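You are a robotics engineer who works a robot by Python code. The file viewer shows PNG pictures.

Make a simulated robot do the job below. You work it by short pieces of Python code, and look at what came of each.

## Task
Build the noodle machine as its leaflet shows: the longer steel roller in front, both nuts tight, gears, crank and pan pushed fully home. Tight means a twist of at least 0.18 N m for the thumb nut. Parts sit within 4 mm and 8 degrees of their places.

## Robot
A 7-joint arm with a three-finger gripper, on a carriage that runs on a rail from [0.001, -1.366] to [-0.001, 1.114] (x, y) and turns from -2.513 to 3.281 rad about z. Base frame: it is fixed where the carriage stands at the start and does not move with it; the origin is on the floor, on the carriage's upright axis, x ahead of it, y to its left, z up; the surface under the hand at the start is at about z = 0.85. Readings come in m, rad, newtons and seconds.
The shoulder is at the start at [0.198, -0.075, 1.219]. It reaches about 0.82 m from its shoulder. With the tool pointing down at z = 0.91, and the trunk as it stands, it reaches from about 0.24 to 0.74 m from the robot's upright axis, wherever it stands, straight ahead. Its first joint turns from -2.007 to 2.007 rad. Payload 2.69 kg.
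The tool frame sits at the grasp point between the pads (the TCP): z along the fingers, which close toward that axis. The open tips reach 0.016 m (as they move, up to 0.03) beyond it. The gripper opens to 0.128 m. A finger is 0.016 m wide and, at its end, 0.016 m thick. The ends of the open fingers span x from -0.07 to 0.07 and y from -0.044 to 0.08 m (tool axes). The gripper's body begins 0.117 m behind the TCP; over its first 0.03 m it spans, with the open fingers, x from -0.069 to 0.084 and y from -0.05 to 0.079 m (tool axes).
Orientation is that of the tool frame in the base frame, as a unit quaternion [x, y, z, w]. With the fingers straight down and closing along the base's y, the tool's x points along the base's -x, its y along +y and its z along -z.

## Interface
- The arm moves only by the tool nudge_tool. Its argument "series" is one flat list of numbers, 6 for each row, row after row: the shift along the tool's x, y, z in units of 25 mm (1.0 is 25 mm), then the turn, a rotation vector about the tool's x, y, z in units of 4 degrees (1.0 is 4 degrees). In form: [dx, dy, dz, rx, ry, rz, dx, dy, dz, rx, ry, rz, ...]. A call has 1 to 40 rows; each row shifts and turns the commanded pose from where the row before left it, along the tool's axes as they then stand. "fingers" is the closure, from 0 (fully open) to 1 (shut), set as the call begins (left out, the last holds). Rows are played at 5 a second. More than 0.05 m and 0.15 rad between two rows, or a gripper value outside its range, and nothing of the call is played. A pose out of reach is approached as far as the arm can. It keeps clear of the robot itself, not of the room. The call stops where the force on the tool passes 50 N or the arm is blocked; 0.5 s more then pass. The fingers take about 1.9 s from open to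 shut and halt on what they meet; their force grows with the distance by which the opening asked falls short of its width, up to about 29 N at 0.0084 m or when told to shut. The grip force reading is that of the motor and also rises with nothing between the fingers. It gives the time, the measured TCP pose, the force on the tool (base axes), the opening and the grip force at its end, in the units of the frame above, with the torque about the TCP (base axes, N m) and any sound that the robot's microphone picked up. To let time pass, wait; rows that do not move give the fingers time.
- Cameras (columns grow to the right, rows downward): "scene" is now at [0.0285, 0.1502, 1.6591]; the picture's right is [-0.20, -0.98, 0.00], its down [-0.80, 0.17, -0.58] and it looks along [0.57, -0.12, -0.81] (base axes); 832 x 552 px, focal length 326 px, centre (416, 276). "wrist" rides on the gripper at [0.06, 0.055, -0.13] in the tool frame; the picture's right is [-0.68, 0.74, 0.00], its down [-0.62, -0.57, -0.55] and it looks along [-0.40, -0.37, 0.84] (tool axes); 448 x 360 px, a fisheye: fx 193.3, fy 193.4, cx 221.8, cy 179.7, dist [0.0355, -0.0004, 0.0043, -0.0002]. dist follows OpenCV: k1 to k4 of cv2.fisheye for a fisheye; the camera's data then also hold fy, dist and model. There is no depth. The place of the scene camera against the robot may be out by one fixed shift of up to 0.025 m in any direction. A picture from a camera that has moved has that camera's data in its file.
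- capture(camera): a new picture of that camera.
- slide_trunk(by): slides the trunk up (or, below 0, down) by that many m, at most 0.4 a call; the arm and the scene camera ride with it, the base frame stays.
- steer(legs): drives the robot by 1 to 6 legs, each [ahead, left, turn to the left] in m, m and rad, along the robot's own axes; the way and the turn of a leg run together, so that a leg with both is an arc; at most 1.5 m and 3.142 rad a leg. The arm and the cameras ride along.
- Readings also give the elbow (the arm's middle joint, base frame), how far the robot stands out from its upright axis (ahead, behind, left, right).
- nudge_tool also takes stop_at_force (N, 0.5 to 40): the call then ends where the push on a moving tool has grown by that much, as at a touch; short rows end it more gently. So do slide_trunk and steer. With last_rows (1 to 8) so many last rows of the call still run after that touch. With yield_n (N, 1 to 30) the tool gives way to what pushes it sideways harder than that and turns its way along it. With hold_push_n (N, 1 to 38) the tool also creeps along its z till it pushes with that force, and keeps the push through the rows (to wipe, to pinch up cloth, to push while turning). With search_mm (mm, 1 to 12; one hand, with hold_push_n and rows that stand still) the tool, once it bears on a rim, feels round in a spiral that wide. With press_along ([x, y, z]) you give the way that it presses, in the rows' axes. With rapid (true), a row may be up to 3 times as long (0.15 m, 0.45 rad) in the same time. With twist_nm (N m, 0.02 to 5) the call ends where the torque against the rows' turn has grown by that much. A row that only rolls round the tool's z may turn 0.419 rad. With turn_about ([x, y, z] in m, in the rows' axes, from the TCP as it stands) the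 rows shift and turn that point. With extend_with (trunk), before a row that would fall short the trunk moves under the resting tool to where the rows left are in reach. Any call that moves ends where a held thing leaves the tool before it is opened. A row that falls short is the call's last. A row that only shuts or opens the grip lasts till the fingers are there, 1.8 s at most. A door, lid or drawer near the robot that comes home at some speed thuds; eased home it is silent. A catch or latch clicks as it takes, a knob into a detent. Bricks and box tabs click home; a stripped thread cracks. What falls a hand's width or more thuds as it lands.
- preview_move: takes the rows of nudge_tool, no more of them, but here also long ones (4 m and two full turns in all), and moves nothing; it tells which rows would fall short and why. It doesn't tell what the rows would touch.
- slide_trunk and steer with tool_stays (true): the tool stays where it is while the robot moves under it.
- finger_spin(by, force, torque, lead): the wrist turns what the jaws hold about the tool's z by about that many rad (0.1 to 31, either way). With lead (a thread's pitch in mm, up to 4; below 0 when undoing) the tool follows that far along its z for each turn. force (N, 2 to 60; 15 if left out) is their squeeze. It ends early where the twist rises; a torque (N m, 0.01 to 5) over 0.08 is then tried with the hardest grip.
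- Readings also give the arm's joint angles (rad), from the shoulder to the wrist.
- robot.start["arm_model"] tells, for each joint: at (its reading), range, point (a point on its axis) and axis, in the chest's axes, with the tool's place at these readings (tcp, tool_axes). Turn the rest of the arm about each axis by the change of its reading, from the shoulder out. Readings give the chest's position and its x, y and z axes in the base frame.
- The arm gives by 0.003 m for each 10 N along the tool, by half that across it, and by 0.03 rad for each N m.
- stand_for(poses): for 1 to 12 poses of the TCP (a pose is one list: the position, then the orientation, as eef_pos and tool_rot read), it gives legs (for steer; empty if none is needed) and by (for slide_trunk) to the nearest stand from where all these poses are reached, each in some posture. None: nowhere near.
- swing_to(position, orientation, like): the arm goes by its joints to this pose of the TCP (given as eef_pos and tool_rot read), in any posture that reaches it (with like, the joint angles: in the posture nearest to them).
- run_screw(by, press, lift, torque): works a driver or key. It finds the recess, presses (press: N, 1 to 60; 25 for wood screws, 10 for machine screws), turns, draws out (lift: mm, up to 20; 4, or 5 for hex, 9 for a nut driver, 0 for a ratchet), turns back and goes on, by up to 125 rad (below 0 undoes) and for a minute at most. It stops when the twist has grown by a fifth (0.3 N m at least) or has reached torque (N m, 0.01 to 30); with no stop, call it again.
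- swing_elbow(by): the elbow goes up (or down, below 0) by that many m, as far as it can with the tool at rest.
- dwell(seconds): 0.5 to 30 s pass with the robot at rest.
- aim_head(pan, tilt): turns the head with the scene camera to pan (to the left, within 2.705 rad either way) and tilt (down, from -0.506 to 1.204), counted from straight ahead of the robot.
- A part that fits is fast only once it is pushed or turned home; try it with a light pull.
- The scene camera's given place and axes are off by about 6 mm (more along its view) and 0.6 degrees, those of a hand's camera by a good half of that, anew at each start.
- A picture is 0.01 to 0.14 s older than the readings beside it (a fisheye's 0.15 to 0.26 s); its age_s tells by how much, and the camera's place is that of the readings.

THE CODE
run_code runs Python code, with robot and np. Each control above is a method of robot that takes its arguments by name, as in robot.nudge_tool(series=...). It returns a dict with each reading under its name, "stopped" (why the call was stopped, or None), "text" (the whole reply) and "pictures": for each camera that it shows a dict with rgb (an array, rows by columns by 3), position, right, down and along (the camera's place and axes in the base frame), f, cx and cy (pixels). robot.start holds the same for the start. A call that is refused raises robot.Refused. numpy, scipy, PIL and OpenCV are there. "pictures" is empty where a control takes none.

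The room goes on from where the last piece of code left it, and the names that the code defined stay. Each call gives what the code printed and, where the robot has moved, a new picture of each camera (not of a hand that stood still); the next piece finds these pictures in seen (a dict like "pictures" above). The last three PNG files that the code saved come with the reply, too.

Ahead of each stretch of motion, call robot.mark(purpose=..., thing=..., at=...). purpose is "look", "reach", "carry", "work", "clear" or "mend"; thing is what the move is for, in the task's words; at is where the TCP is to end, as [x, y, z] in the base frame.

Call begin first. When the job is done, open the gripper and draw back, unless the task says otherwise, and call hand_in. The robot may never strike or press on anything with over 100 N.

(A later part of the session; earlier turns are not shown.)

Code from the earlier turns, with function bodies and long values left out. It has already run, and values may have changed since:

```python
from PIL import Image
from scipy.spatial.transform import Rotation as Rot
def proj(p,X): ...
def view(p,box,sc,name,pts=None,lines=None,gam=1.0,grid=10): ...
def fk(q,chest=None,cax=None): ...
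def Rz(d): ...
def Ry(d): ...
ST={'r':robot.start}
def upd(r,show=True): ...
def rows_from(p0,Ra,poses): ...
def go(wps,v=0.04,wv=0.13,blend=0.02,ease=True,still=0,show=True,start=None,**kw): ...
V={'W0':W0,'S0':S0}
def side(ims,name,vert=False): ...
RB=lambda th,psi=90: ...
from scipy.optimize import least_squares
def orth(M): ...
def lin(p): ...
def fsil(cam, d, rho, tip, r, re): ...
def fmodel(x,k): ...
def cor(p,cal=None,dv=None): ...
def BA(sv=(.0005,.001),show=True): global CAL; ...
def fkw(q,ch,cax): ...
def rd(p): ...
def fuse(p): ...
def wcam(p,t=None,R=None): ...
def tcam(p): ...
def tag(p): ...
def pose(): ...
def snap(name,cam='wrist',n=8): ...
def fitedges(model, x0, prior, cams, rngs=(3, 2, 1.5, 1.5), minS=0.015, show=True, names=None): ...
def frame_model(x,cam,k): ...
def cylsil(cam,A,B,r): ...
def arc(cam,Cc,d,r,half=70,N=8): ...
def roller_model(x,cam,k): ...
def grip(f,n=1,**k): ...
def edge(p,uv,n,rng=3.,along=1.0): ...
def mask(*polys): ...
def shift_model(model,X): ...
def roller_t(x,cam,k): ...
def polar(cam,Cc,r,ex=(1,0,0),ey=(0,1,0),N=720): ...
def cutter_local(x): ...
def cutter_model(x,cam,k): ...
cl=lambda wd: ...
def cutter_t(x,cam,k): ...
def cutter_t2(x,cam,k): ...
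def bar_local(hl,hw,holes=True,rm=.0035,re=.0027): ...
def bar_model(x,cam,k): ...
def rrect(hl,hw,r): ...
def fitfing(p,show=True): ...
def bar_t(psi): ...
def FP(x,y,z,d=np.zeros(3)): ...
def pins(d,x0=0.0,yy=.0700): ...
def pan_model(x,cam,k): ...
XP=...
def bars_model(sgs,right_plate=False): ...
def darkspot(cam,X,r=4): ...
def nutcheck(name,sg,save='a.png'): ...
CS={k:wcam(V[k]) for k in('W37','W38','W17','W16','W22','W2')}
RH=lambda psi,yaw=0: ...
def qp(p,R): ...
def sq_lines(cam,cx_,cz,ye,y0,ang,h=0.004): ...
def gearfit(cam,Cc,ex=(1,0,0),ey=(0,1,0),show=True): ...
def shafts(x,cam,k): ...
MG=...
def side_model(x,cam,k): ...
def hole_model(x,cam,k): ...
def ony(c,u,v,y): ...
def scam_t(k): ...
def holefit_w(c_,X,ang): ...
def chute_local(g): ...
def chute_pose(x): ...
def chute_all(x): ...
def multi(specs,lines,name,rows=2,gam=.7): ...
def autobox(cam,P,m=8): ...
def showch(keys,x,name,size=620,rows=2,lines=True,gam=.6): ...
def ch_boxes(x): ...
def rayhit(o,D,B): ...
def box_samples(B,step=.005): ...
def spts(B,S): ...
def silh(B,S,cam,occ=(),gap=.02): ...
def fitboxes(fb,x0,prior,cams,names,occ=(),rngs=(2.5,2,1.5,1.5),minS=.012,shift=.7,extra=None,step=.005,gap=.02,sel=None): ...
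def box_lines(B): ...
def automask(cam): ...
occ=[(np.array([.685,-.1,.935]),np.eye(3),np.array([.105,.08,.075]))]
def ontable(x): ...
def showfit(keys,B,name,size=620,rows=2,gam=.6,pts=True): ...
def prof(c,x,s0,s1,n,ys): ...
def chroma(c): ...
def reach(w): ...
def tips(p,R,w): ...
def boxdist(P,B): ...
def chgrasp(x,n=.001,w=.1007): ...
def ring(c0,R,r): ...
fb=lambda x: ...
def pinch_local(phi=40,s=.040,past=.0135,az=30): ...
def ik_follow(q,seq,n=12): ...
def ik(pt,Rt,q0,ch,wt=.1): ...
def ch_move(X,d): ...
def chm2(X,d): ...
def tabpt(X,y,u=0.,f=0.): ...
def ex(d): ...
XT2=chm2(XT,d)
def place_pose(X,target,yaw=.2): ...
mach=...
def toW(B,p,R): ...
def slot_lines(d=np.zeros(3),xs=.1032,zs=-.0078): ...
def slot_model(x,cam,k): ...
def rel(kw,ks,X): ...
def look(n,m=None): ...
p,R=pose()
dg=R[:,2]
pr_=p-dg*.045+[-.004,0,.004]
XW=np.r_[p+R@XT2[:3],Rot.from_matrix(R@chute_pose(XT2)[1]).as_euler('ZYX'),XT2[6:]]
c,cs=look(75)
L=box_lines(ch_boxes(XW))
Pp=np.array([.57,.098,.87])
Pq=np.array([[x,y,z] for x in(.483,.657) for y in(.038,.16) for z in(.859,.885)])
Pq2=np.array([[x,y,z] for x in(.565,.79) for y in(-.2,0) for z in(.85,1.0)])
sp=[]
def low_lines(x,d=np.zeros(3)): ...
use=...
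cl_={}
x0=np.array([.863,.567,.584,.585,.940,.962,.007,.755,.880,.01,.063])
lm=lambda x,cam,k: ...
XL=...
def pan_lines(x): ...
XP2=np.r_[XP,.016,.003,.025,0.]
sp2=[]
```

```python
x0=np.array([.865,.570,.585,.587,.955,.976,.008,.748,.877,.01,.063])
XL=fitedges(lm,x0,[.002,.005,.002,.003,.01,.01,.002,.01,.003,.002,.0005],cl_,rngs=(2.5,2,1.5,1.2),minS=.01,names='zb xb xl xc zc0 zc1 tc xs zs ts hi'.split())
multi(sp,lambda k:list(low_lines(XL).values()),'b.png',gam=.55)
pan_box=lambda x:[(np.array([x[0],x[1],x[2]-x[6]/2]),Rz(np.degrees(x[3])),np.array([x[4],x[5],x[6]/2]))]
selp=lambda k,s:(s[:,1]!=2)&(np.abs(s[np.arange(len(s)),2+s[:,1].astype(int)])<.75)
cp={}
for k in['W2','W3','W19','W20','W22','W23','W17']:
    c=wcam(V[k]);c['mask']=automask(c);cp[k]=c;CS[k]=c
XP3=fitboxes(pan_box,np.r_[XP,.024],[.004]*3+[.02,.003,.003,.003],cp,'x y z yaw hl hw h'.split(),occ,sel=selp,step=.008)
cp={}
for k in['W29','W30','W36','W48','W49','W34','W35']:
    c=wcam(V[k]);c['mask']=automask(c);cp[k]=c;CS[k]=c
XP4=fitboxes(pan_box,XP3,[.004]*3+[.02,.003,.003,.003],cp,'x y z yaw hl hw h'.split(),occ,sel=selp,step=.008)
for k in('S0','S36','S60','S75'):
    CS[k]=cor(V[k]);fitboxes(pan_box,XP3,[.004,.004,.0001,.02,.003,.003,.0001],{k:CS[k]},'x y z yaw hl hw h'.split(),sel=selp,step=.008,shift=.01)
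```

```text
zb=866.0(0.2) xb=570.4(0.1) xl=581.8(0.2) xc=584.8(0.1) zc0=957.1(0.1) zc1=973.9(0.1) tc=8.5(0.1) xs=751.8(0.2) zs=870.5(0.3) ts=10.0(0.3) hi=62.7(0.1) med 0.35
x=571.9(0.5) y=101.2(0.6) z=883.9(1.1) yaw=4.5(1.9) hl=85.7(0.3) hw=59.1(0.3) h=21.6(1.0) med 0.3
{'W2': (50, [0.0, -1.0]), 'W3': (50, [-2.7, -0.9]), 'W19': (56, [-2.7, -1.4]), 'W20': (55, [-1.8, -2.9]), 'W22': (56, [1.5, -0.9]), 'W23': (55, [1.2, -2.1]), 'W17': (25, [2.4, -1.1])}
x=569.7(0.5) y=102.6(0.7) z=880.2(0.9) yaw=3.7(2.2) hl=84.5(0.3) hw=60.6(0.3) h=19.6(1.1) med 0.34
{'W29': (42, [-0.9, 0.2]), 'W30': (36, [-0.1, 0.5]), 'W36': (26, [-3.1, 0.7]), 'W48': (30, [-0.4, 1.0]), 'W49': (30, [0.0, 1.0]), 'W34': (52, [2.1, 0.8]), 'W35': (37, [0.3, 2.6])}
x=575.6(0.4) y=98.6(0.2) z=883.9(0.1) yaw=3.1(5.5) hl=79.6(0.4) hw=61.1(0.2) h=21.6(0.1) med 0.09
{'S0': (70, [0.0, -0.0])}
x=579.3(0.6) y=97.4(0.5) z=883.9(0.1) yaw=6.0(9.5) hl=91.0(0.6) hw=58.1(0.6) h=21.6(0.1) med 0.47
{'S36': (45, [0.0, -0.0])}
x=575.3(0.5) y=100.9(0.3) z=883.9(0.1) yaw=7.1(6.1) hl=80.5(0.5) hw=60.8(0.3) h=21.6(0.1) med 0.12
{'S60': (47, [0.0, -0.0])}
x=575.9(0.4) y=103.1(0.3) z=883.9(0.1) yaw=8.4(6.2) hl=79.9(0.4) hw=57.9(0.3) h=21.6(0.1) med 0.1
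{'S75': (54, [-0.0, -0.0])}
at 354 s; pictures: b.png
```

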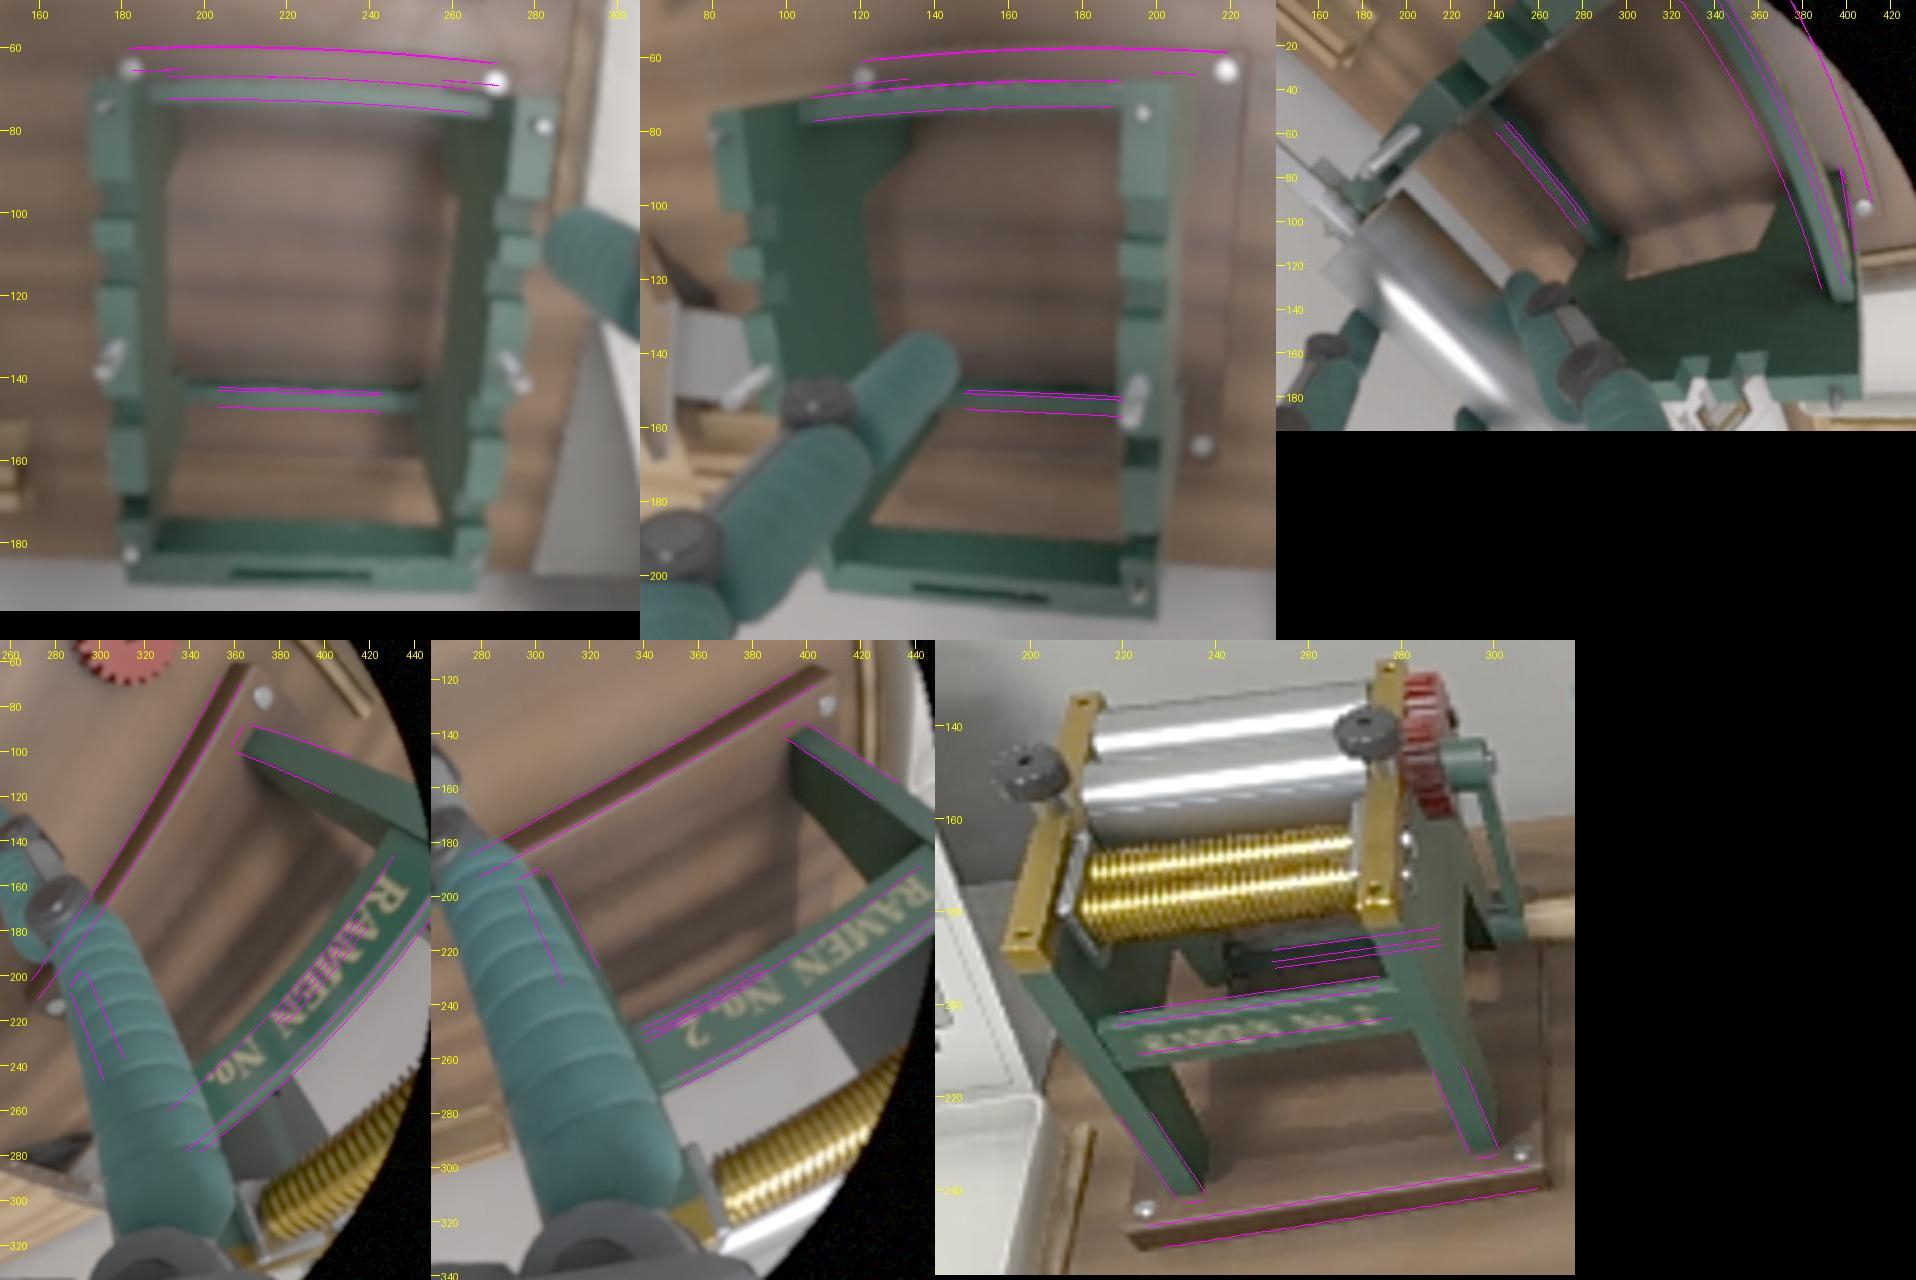

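```python
def guided(q0,ch,posf,Rt,like,N=30,warp=None):
    p,R=pose();qa=ik(p,R,q0,ch);qb=ik(posf(1.),Rt,like,ch);print(qa.round(2),qb.round(2));seq=[];Q=[]
    for i in range(1,N+1):
        u=i/N;us=u*u*(3-2*u)*.4+.6*u;pos=posf(us);uw=us if warp is None else warp(us);qq=qa+(qb-qa)*uw
        def f(d):
            z=qq.copy();z[:4]+=d;return np.r_[(fk(z,ch)[0][-1]-pos)*100,d*[.1,.3,.1,.1]]
        qq[:4]+=least_squares(f,np.zeros(4)).x;seq.append((pos,Rt if i==N else orth(fk(qq,ch)[1])));Q.append(qq)
    return seq,Q
def bez(P):
    from math import comb
    P=np.array(P,float);n=len(P)-1;return lambda u:sum(comb(n,i)*u**i*(1-u)**(n-i)*P[i] for i in range(n+1))
p,R=pose();q0=ST['r']['joint angles'];ch1=np.array(ST['r']['chest position'])
Rpan=RB(0,30.2);hov=np.array([.4905,.101,.945])
posf=bez([p,(.66,-.15,1.135),(.50,.07,1.13),(.4905,.101,1.03),hov])
seq,Q=guided(q0,ch1,posf,Rpan,[-.8,-.2,.7,1.6,-.53,1.5,-.5],N=30)
mach2=mach+ch_boxes(XW)+[(np.array([.76,.28,.98]),np.eye(3),np.array([.08,.22,.13]))]
Rl_=R
for (pos,Rq),qq in zip(seq,Q):
    T=tips(pos,Rq,.03);cam=pos+Rq@[.063,.059,-.14]
    print(qq.round(2),pos.round(3),'d',boxdist(T,mach2).min().round(3),'cam d',boxdist(cam[None],mach2).round(3),'step',np.linalg.norm(Rot.from_matrix(Rq@Rl_.T).as_rotvec()).round(3));Rl_=Rq
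rest=[(np.array(a),Rpan) for a in[(.4905,.101,.893),(.405,.09,.915),(.405,-.1,.91),(.54,-.1,.90)]]+[(np.array([.55,-.1,.895]),RB(35,30.2))]
print(robot.preview_move(series=rows_from(p,R,seq+rest))['text'])
```

```text
[ 0.27 -0.22  0.84  1.38 -1.77 -1.02  0.37] [-0.75 -0.04  0.97  1.38 -0.24  0.92  0.02]
[ 0.26 -0.22  0.8   1.47 -1.74 -0.98  0.36] [ 0.74  -0.197  1.099] d 0.035 cam d [0.189] step 0.057
[ 0.25 -0.22  0.75  1.55 -1.7  -0.93  0.35] [ 0.731 -0.191  1.102] d 0.035 cam d [0.183] step 0.06
[ 0.23 -0.22  0.7   1.65 -1.66 -0.88  0.35] [ 0.721 -0.182  1.106] d 0.036 cam d [0.175] step 0.062
[ 0.2  -0.22  0.64  1.74 -1.62 -0.82  0.34] [ 0.71  -0.173  1.109] d 0.033 cam d [0.167] step 0.061
[ 0.17 -0.21  0.59  1.83 -1.57 -0.77  0.32] [ 0.697 -0.161  1.111] d 0.035 cam d [0.161] step 0.06
[ 0.13 -0.21  0.53  1.92 -1.52 -0.7   0.31] [ 0.683 -0.148  1.113] d 0.043 cam d [0.157] step 0.058
[ 0.08 -0.21  0.48  2.   -1.47 -0.64  0.3 ] [ 0.669 -0.133  1.115] d 0.054 cam d [0.149] step 0.055
[ 0.03 -0.2   0.43  2.07 -1.42 -0.57  0.29] [ 0.654 -0.117  1.116] d 0.061 cam d [0.145] step 0.052
[-0.03 -0.2   0.38  2.14 -1.36 -0.5   0.28] [ 0.639 -0.099  1.116] d 0.061 cam d [0.146] step 0.049
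[-0.1  -0.19  0.34  2.19 -1.31 -0.43  0.26] [ 0.623 -0.081  1.115] d 0.06 cam d [0.152] step 0.047
[-0.17 -0.19  0.31  2.23 -1.25 -0.35  0.25] [ 0.608 -0.063  1.112] d 0.057 cam d [0.162] step 0.046
[-0.24 -0.18  0.29  2.25 -1.19 -0.28  0.24] [ 0.593 -0.045  1.109] d 0.054 cam d [0.173] step 0.046
[-0.32 -0.17  0.29  2.27 -1.13 -0.2   0.22] [ 0.579 -0.026  1.105] d 0.053 cam d [0.184] step 0.047
[-0.39 -0.17  0.29  2.26 -1.07 -0.13  0.21] [ 0.565 -0.009  1.099] d 0.051 cam d [0.194] step 0.05
[-0.46 -0.16  0.3   2.25 -1.01 -0.05  0.19] [0.553 0.008 1.093] d 0.046 cam d [0.204] step 0.053
[-0.52 -0.15  0.32  2.22 -0.95  0.03  0.18] [0.541 0.023 1.085] d 0.048 cam d [0.213] step 0.057
[-0.58 -0.14  0.36  2.19 -0.89  0.11  0.17] [0.531 0.037 1.076] d 0.056 cam d [0.22] step 0.062
[-0.63 -0.13  0.4   2.14 -0.83  0.18  0.15] [0.522 0.05  1.067] d 0.066 cam d [0.227] step 0.066
[-0.68 -0.12  0.44  2.08 -0.77  0.26  0.14] [0.515 0.061 1.056] d 0.078 cam d [0.232] step 0.071
[-0.71 -0.12  0.49  2.02 -0.71  0.33  0.13] [0.508 0.071 1.046] d 0.089 cam d [0.236] step 0.075
[-0.74 -0.11  0.54  1.95 -0.65  0.41  0.11] [0.503 0.078 1.034] d 0.099 cam d [0.24] step 0.079
[-0.76 -0.1   0.6   1.88 -0.6   0.48  0.1 ] [0.499 0.085 1.023] d 0.108 cam d [0.243] step 0.082
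[-0.77 -0.09  0.65  1.81 -0.54  0.54  0.09] [0.496 0.09  1.012] d 0.115 cam d [0.245] step 0.084
[-0.78 -0.08  0.7   1.74 -0.49  0.61  0.07] [0.494 0.094 1.001] d 0.121 cam d [0.246] step 0.084
[-0.78 -0.07  0.76  1.67 -0.44  0.67  0.06] [0.493 0.097 0.99 ] d 0.127 cam d [0.246] step 0.084
[-0.78 -0.07  0.81  1.6  -0.4   0.73  0.05] [0.492 0.099 0.979] d 0.132 cam d [0.245] step 0.083
[-0.78 -0.06  0.85  1.54 -0.35  0.78  0.04] [0.491 0.1   0.97 ] d 0.135 cam d [0.242] step 0.08
[-0.77 -0.05  0.9   1.48 -0.31  0.83  0.03] [0.491 0.101 0.96 ] d 0.138 cam d [0.239] step 0.076
[-0.76 -0.04  0.94  1.42 -0.28  0.88  0.03] [0.491 0.101 0.952] d 0.138 cam d [0.236] step 0.071
[-0.75 -0.04  0.97  1.38 -0.24  0.92  0.02] [0.49  0.101 0.945] d 0.138 cam d [0.232] step 0.065
every row is in reach
at 354 s; pictures: scene, wrist
```

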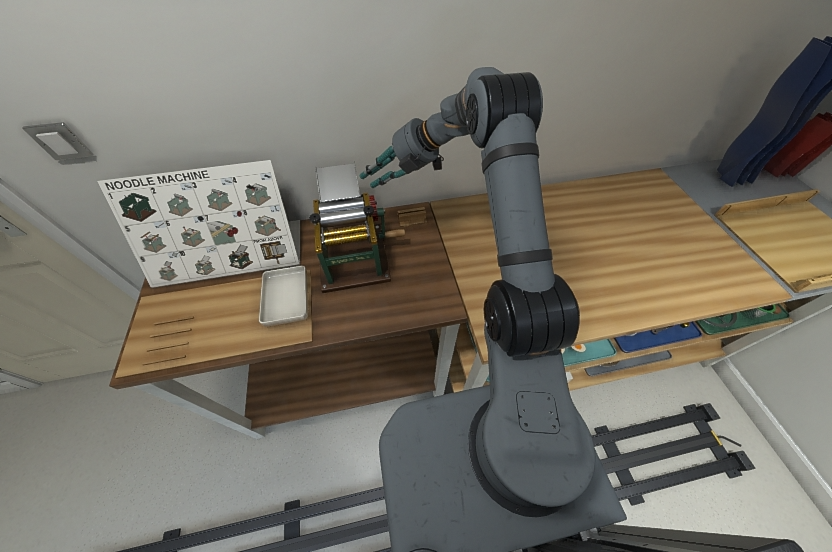

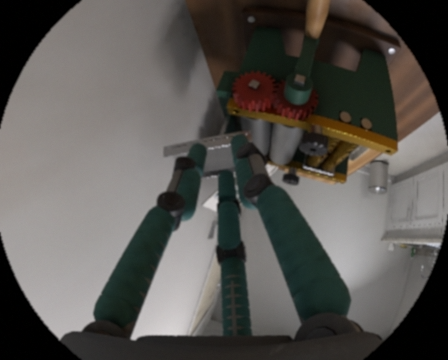

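```python
hov=np.array([.4905,.101,.935]);posf=bez([p,(.66,-.15,1.135),(.50,.07,1.13),(.4905,.101,1.02),hov])
seq,Q=guided(q0,ch1,posf,Rpan,[-.8,-.2,.7,1.6,-.53,1.5,-.5],N=23)
print(robot.preview_move(series=rows_from(p,R,seq+rest))['text'])
robot.mark(purpose='reach',thing='pan',at=[.484,.101,.893])
upd(robot.nudge_tool(series=rows_from(p,R,seq)+[0.]*12))
c,cs=look(76);c['mask']=automask(c)
p,R=pose();print((p-hov)*1e3)
XP5=fitboxes(pan_box,np.r_[.571,.101,.883,.004,.085,.059,.023],[.004,.004,.002,.02,.001,.001,.002],{'W76':c},'x y z yaw hl hw h'.split(),sel=selp,step=.005,shift=.01)
showfit(['W76'],pan_box(XP5),'a.png',size=1100,rows=1,gam=1)
```

```text
[ 0.27 -0.22  0.84  1.38 -1.77 -1.02  0.37] [-0.75 -0.04  1.    1.37 -0.24  0.9   0.03]
every row is in reach
t 359.4 pos [0.4914, 0.1002, 0.9343] F [-0.2, -0.3, -0.5] T [0.0, 0.01, 0.0] w 0.0268 ff 0.0 stopped: None
  q [-0.757, -0.024, 1.005, 1.363, -0.237, 0.904, 0.014] chest [-0.0001, -0.3239, 1.2322]
  >> mean force: [-0.06, 0.17, 0.27]
  >> joints allow a turn about the tool's z of: [3.142, -3.142]
[ 1.0095 -0.338  -0.6306]
x=571.3(1.6) y=98.0(0.3) z=885.5(1.7) yaw=2.5(3.9) hl=85.2(0.8) hw=60.4(0.6) h=23.1(1.9) med 0.1
{'W76': (48, [0.0, 0.0])}
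at 359 s; pictures: scene, wrist, a.png
```

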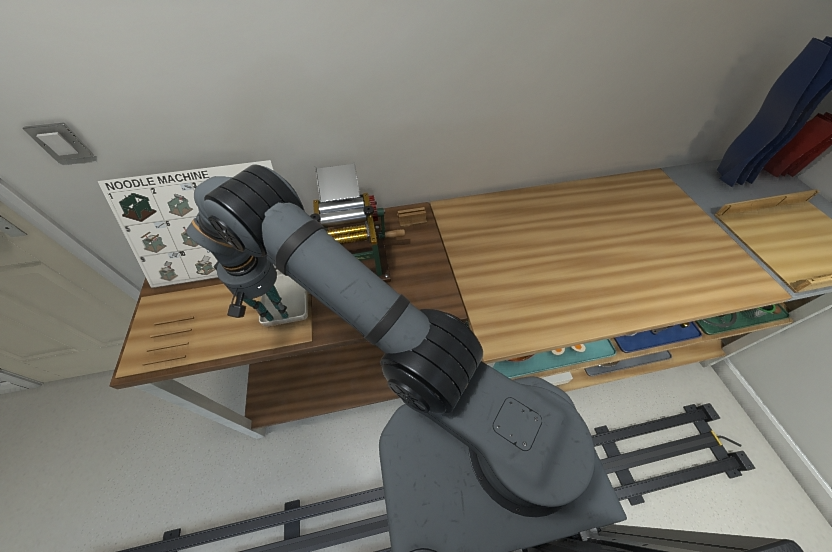

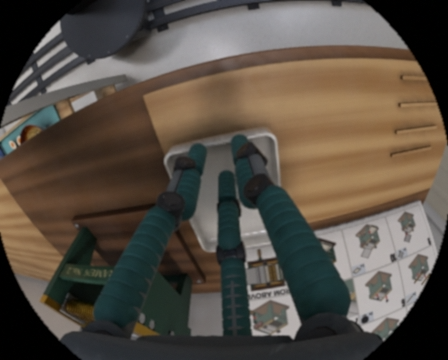

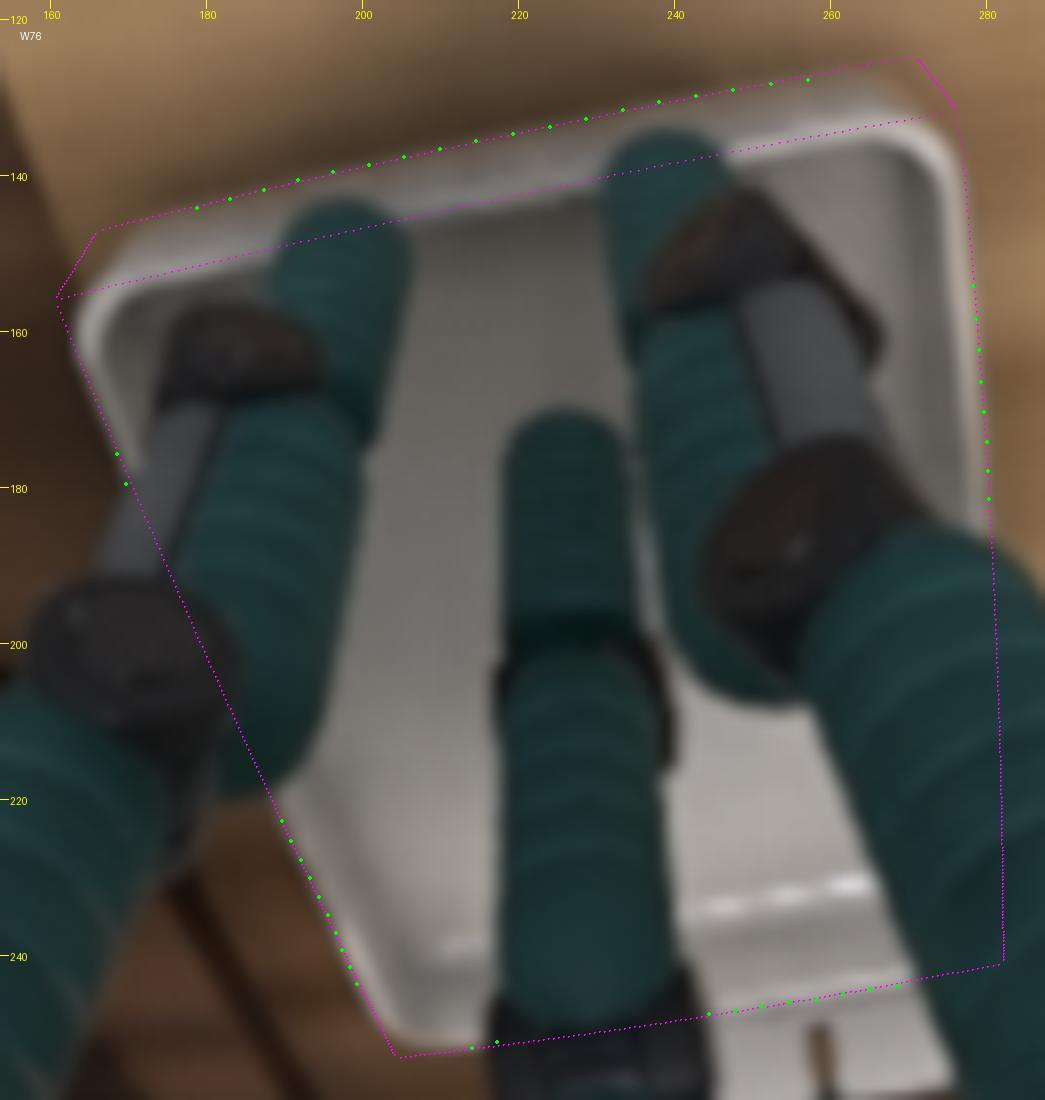

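```python
pg=np.array([.4826,.098,.894])
robot.mark(purpose='reach',thing='pan',at=pg.tolist())
go([(pg+[0,0,.024],Rpan),(pg,Rpan)],v=.012,blend=.004,stop_at_force=3,still=1)
snap('W77')
if not ST['r']['stopped']:
    grip(1.0,2)
    snap('W78')
    robot.mark(purpose='carry',thing='pan',at=[.53,-.1,.902])
    p,R=pose();go([(p+[-.004,0,.02],Rpan)],v=.012,still=3)
    c,cs=look(79)
    ims=[]
    for k in('W77','W78','W79'):
        view(V[k],(135,125,305,290),3.8,'t.jpg',gam=.9);ims.append(Image.open('t.jpg').copy())
    side(ims,'a.png')
```

```text
t 361.5 pos [0.4806, 0.0988, 0.8941] F [-0.5, 0.1, 0.8] T [-0.02, 0.01, -0.01] w 0.0268 ff 0.0 stopped: None
  q [-0.764, -0.026, 1.077, 1.407, -0.199, 0.766, 0.072] chest [0.0001, -0.3238, 1.2321]
  >> joints allow a turn about the tool's z of: [3.142, -3.142]
  err mm [-1.1747  0.4636  0.2166] deg [-0.0459  0.0666 -0.3321]
t 362.7 pos [0.4808, 0.0989, 0.894] F [-0.5, -0.1, -0.7] T [0.05, -0.06, 0.03] w 0.0082 ff 29.1 stopped: None
  q [-0.766, -0.026, 1.075, 1.41, -0.201, 0.763, 0.073] chest [0.0002, -0.3238, 1.2321]
  >> mean force: [-0.22, 0.05, 0.08]
  >> joints allow a turn about the tool's z of: [3.142, -3.142]
t 364.2 pos [0.4787, 0.0991, 0.9133] F [0.1, 0.2, -2.3] T [-0.01, 0.14, -0.02] w 0.0082 ff 28.3 stopped: None
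  q [-0.764, -0.031, 1.025, 1.431, -0.204, 0.803, 0.061] chest [0.0003, -0.3237, 1.2321]
  >> mean force: [-0.44, 0.15, -1.69]
  >> joints allow a turn about the tool's z of: [3.142, -3.142]
  err mm [ 0.763   0.3712 -1.1631] deg [-0.0783  0.3417 -0.3082]
at 364 s; pictures: scene, wrist, a.png
```

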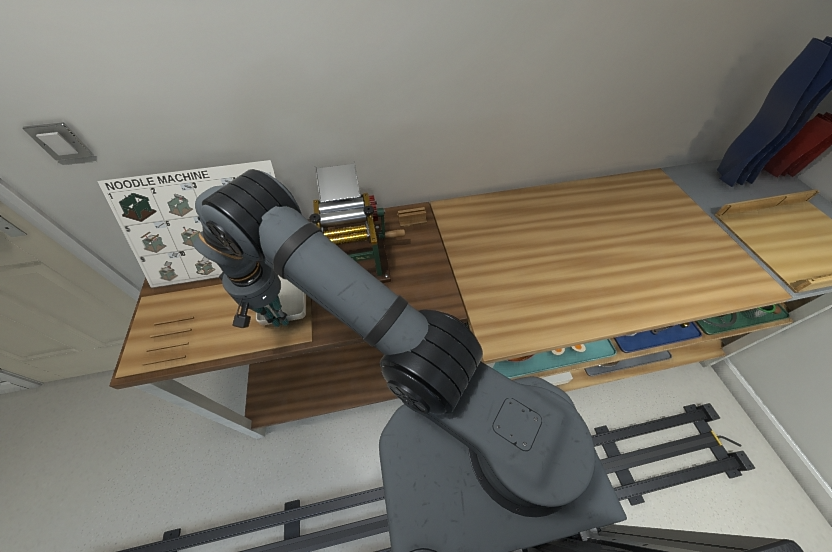

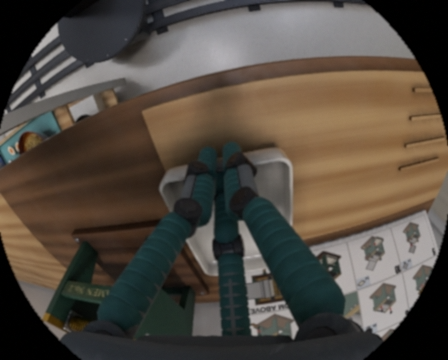

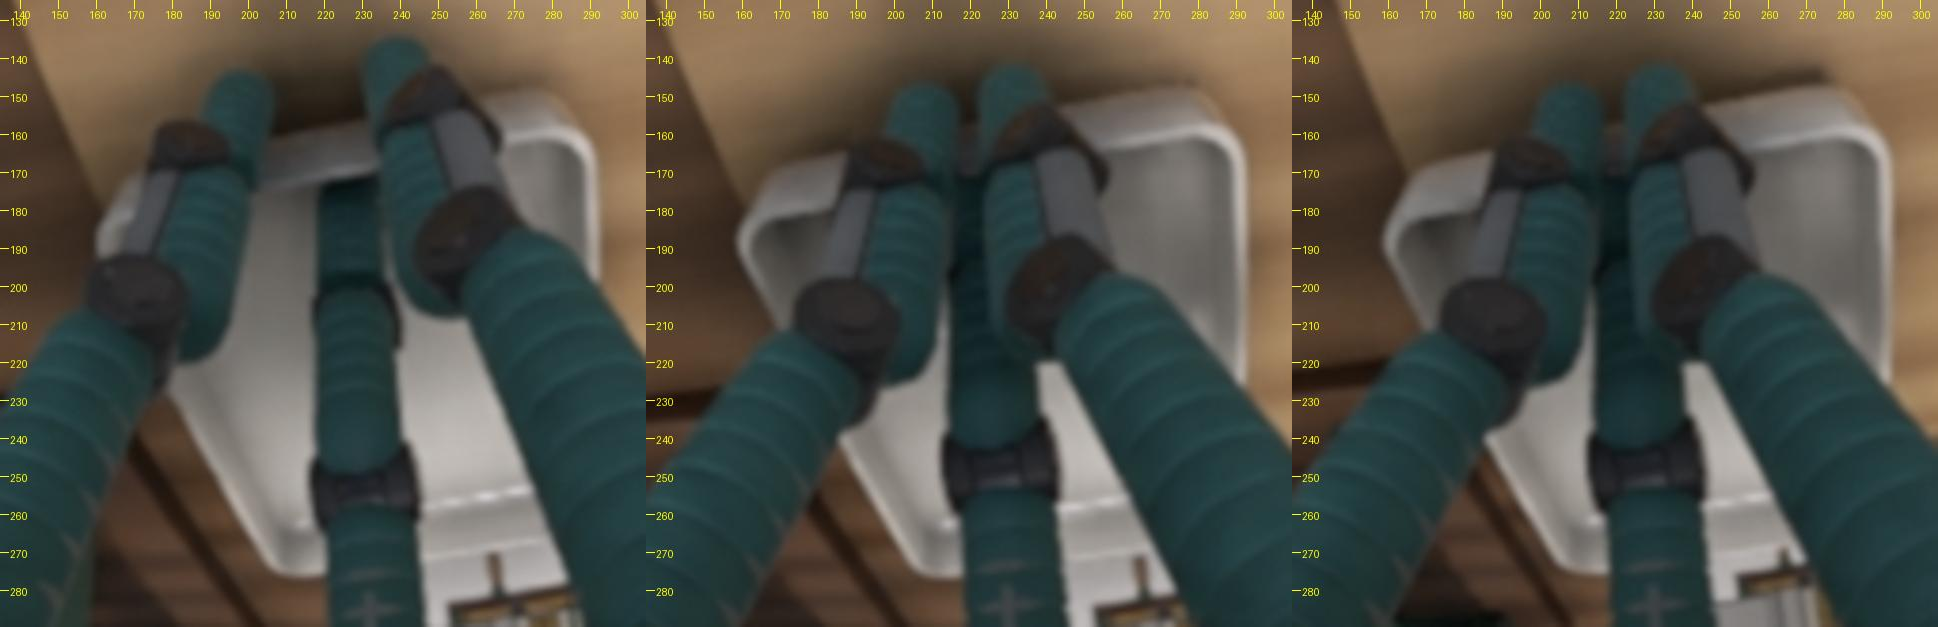

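```python
go([((.396,.075,.915),Rpan),((.394,-.1,.912),Rpan)],v=.028,blend=.03,still=2)
c,cs=look(80);c['mask']=automask(c)
p,R=pose()
XL[[4,7,8]]=.949,.7465,.878
def pan_boxT(x): # x: front-wall rim centre (base), rotvec, hl, hw, h
    M=Rot.from_rotvec(x[3:6]).as_matrix();return [(x[:3]+M@np.array([x[6],0,-x[8]/2]),M,np.array([x[6],x[7],x[8]/2]))]
nmp='x y z rx ry rz hl hw h'.split()
XQ=fitboxes(pan_boxT,np.r_[p+[.0017,-.0005,-.009],0,.012,0,.085,.06,.024],[.001,.003,.001,.005,.01,.02,.001,.001,.001],{'W80':c},nmp,sel=selp,step=.005,shift=.01)
L=box_lines(pan_boxT(XQ))+list(low_lines(XL).values())
view(c,(130,135,320,340),5,'a.jpg',lines=L,gam=.7);view(c,(130,135,320,340),5,'b.jpg',gam=.7);side([Image.open('a.jpg'),Image.open('b.jpg')],'a.png')
view(cs,(290,220,430,370),6,'b.png',lines=L,gam=.7)
```

```text
t 367.7 pos [0.394, -0.1012, 0.9122] F [0.3, -0.1, -1.9] T [0.02, 0.14, -0.01] w 0.0082 ff 28.4 stopped: None
  q [-0.62, 0.054, 0.7, 2.459, -0.002, -0.024, 0.047] chest [0.0001, -0.3229, 1.2291]
  >> mean force: [-0.15, -0.09, -1.61]
  >> joints allow a turn about the tool's z of: [5.934, -6.109]
  err mm [ 0.0664 -0.8054  0.4562] deg [ 0.156  -0.2571  0.3346]
x=396.6(0.7) y=-100.9(0.4) z=904.0(1.0) rx=1.8(5.1) ry=12.0(5.7) rz=7.6(3.9) hl=85.2(0.8) hw=60.2(0.4) h=23.7(1.0) med 0.1
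{'W80': (40, [0.0, 0.0])}
at 368 s; pictures: scene, wrist, a.png, b.png
```

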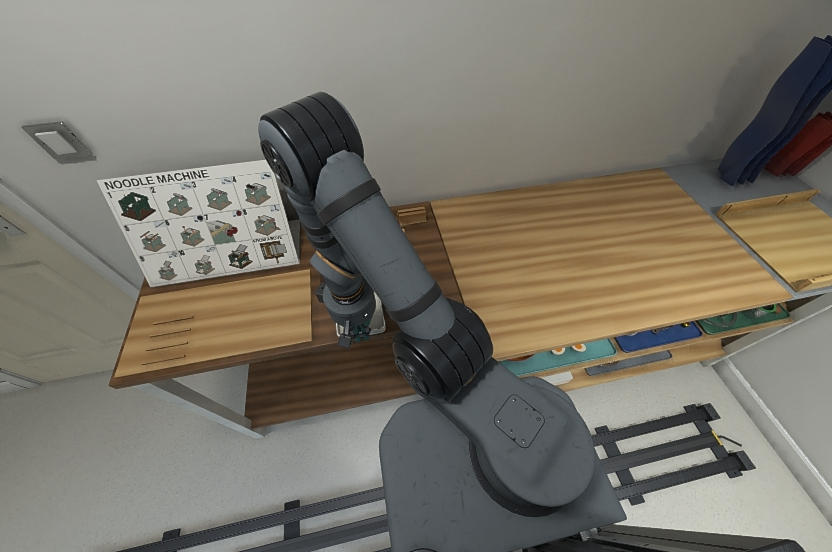

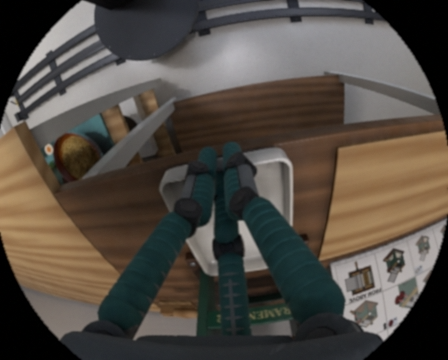

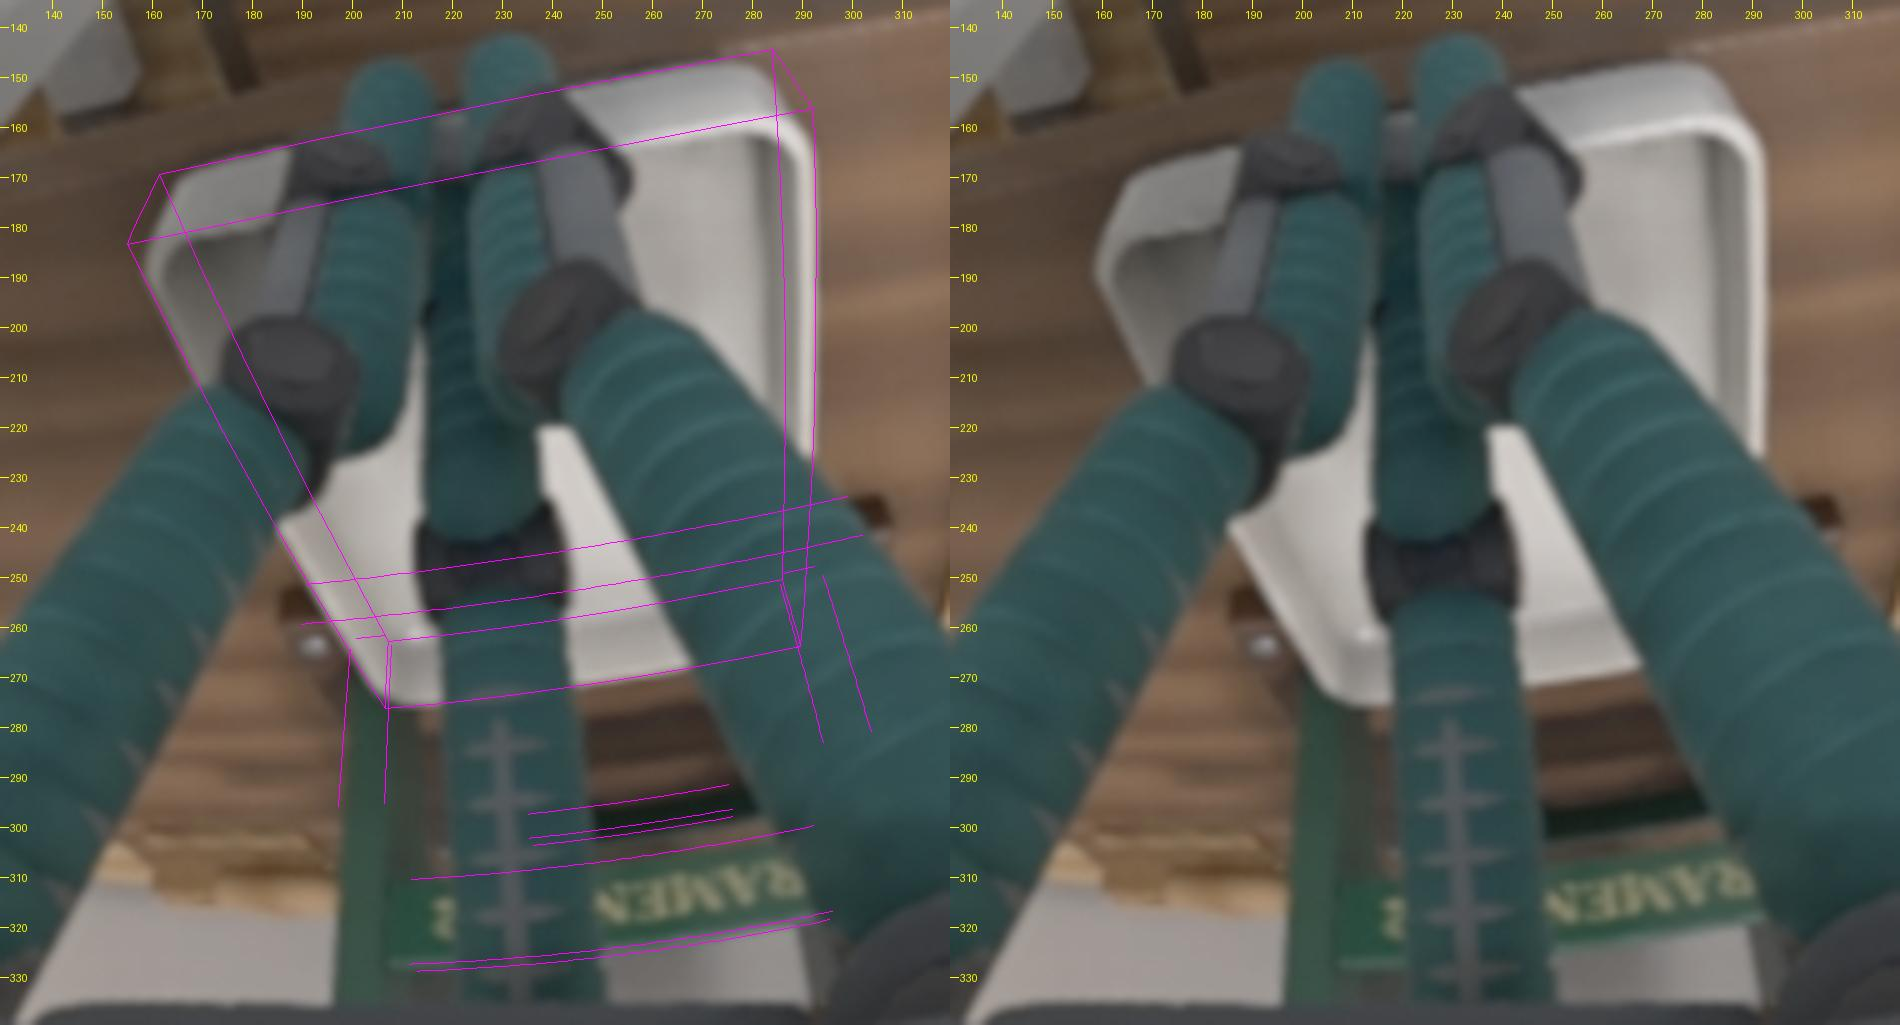

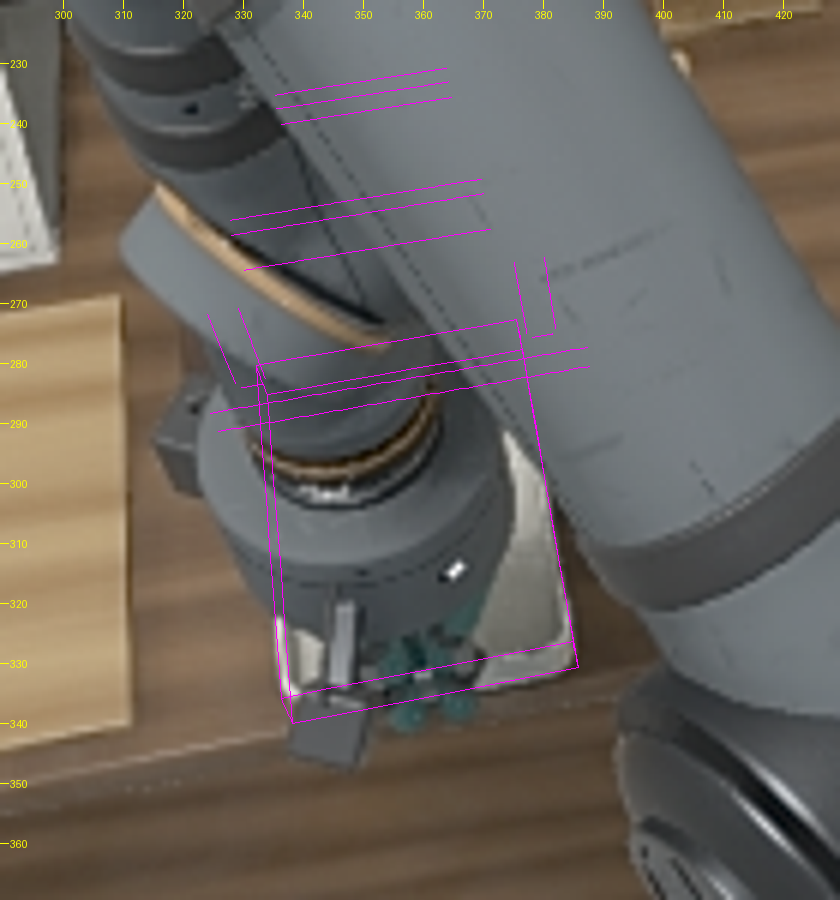

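```python
Rin=Ry(-.4)@RB(0,30.3)
go([((.43,-.1005,.909),Rin),((.50,-.1002,.906),Rin),((.528,-.1001,.9055),Rin)],v=.02,blend=.01,stop_at_force=4,still=0)
if not ST['r']['stopped']: go([((.529,-.1001,.8985),Rin)],v=.0015,ease=False,stop_at_force=1.8,still=2)
c,cs=look(81);c['mask']=automask(c)
p,R=pose()
XQ=fitboxes(pan_boxT,np.r_[p+[.0025,0,-.0085],0,.005,0.005,.085,.06,.024],[.001,.003,.001,.005,.01,.02,.0005,.0005,.0005],{'W81':c},nmp,sel=selp,step=.005,shift=.01)
L=box_lines(pan_boxT(XQ))+list(low_lines(XL).values())
view(c,(130,135,320,340),5,'a.jpg',lines=L,gam=.7);view(c,(130,135,320,340),5,'b.jpg',gam=.7);side([Image.open('a.jpg'),Image.open('b.jpg')],'a.png')
```

```text
t 373.5 pos [0.5289, -0.1015, 0.9055] F [-0.9, 0.3, -1.8] T [0.0, 0.16, 0.02] w 0.0082 ff 29.1 stopped: None
  q [-0.48, 0.054, 0.864, 1.897, -0.117, 0.435, -0.208] chest [0.0003, -0.3229, 1.2291]
  >> joints allow a turn about the tool's z of: [3.491, -2.967]
  err mm [ 0.8558 -0.4971 -0.2143] deg [0.0197 0.0816 0.2084]
t 374.6 pos [0.5288, -0.0998, 0.9039] F [0.1, -0.4, -0.2] T [-0.05, 0.04, 0.03] w 0.0082 ff 28.5 stopped: stopped in row 3: the force on the tool changed by as much as was asked; the commanded pose now lies on the row's line, as far along as the tool got
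  q [-0.483, 0.054, 0.869, 1.895, -0.12, 0.428, -0.201] chest [0.0, -0.323, 1.2291]
  >> joints allow a turn about the tool's z of: [3.491, -2.967]
  >> stopped in row 3: the force on the tool changed by as much as was asked; the commanded pose now lies on the row's line, as far along as the tool got
  err mm [0.1258 0.4967 5.1103] deg [-0.0554 -0.0902  0.2277]
x=532.0(0.5) y=-99.8(0.4) z=895.5(0.8) rx=0.5(4.9) ry=6.6(8.3) rz=5.9(5.1) hl=85.0(0.5) hw=60.1(0.4) h=24.0(0.5) med 0.09
{'W81': (20, [0.0, 0.0])}
at 375 s; pictures: scene, wrist, a.png
```

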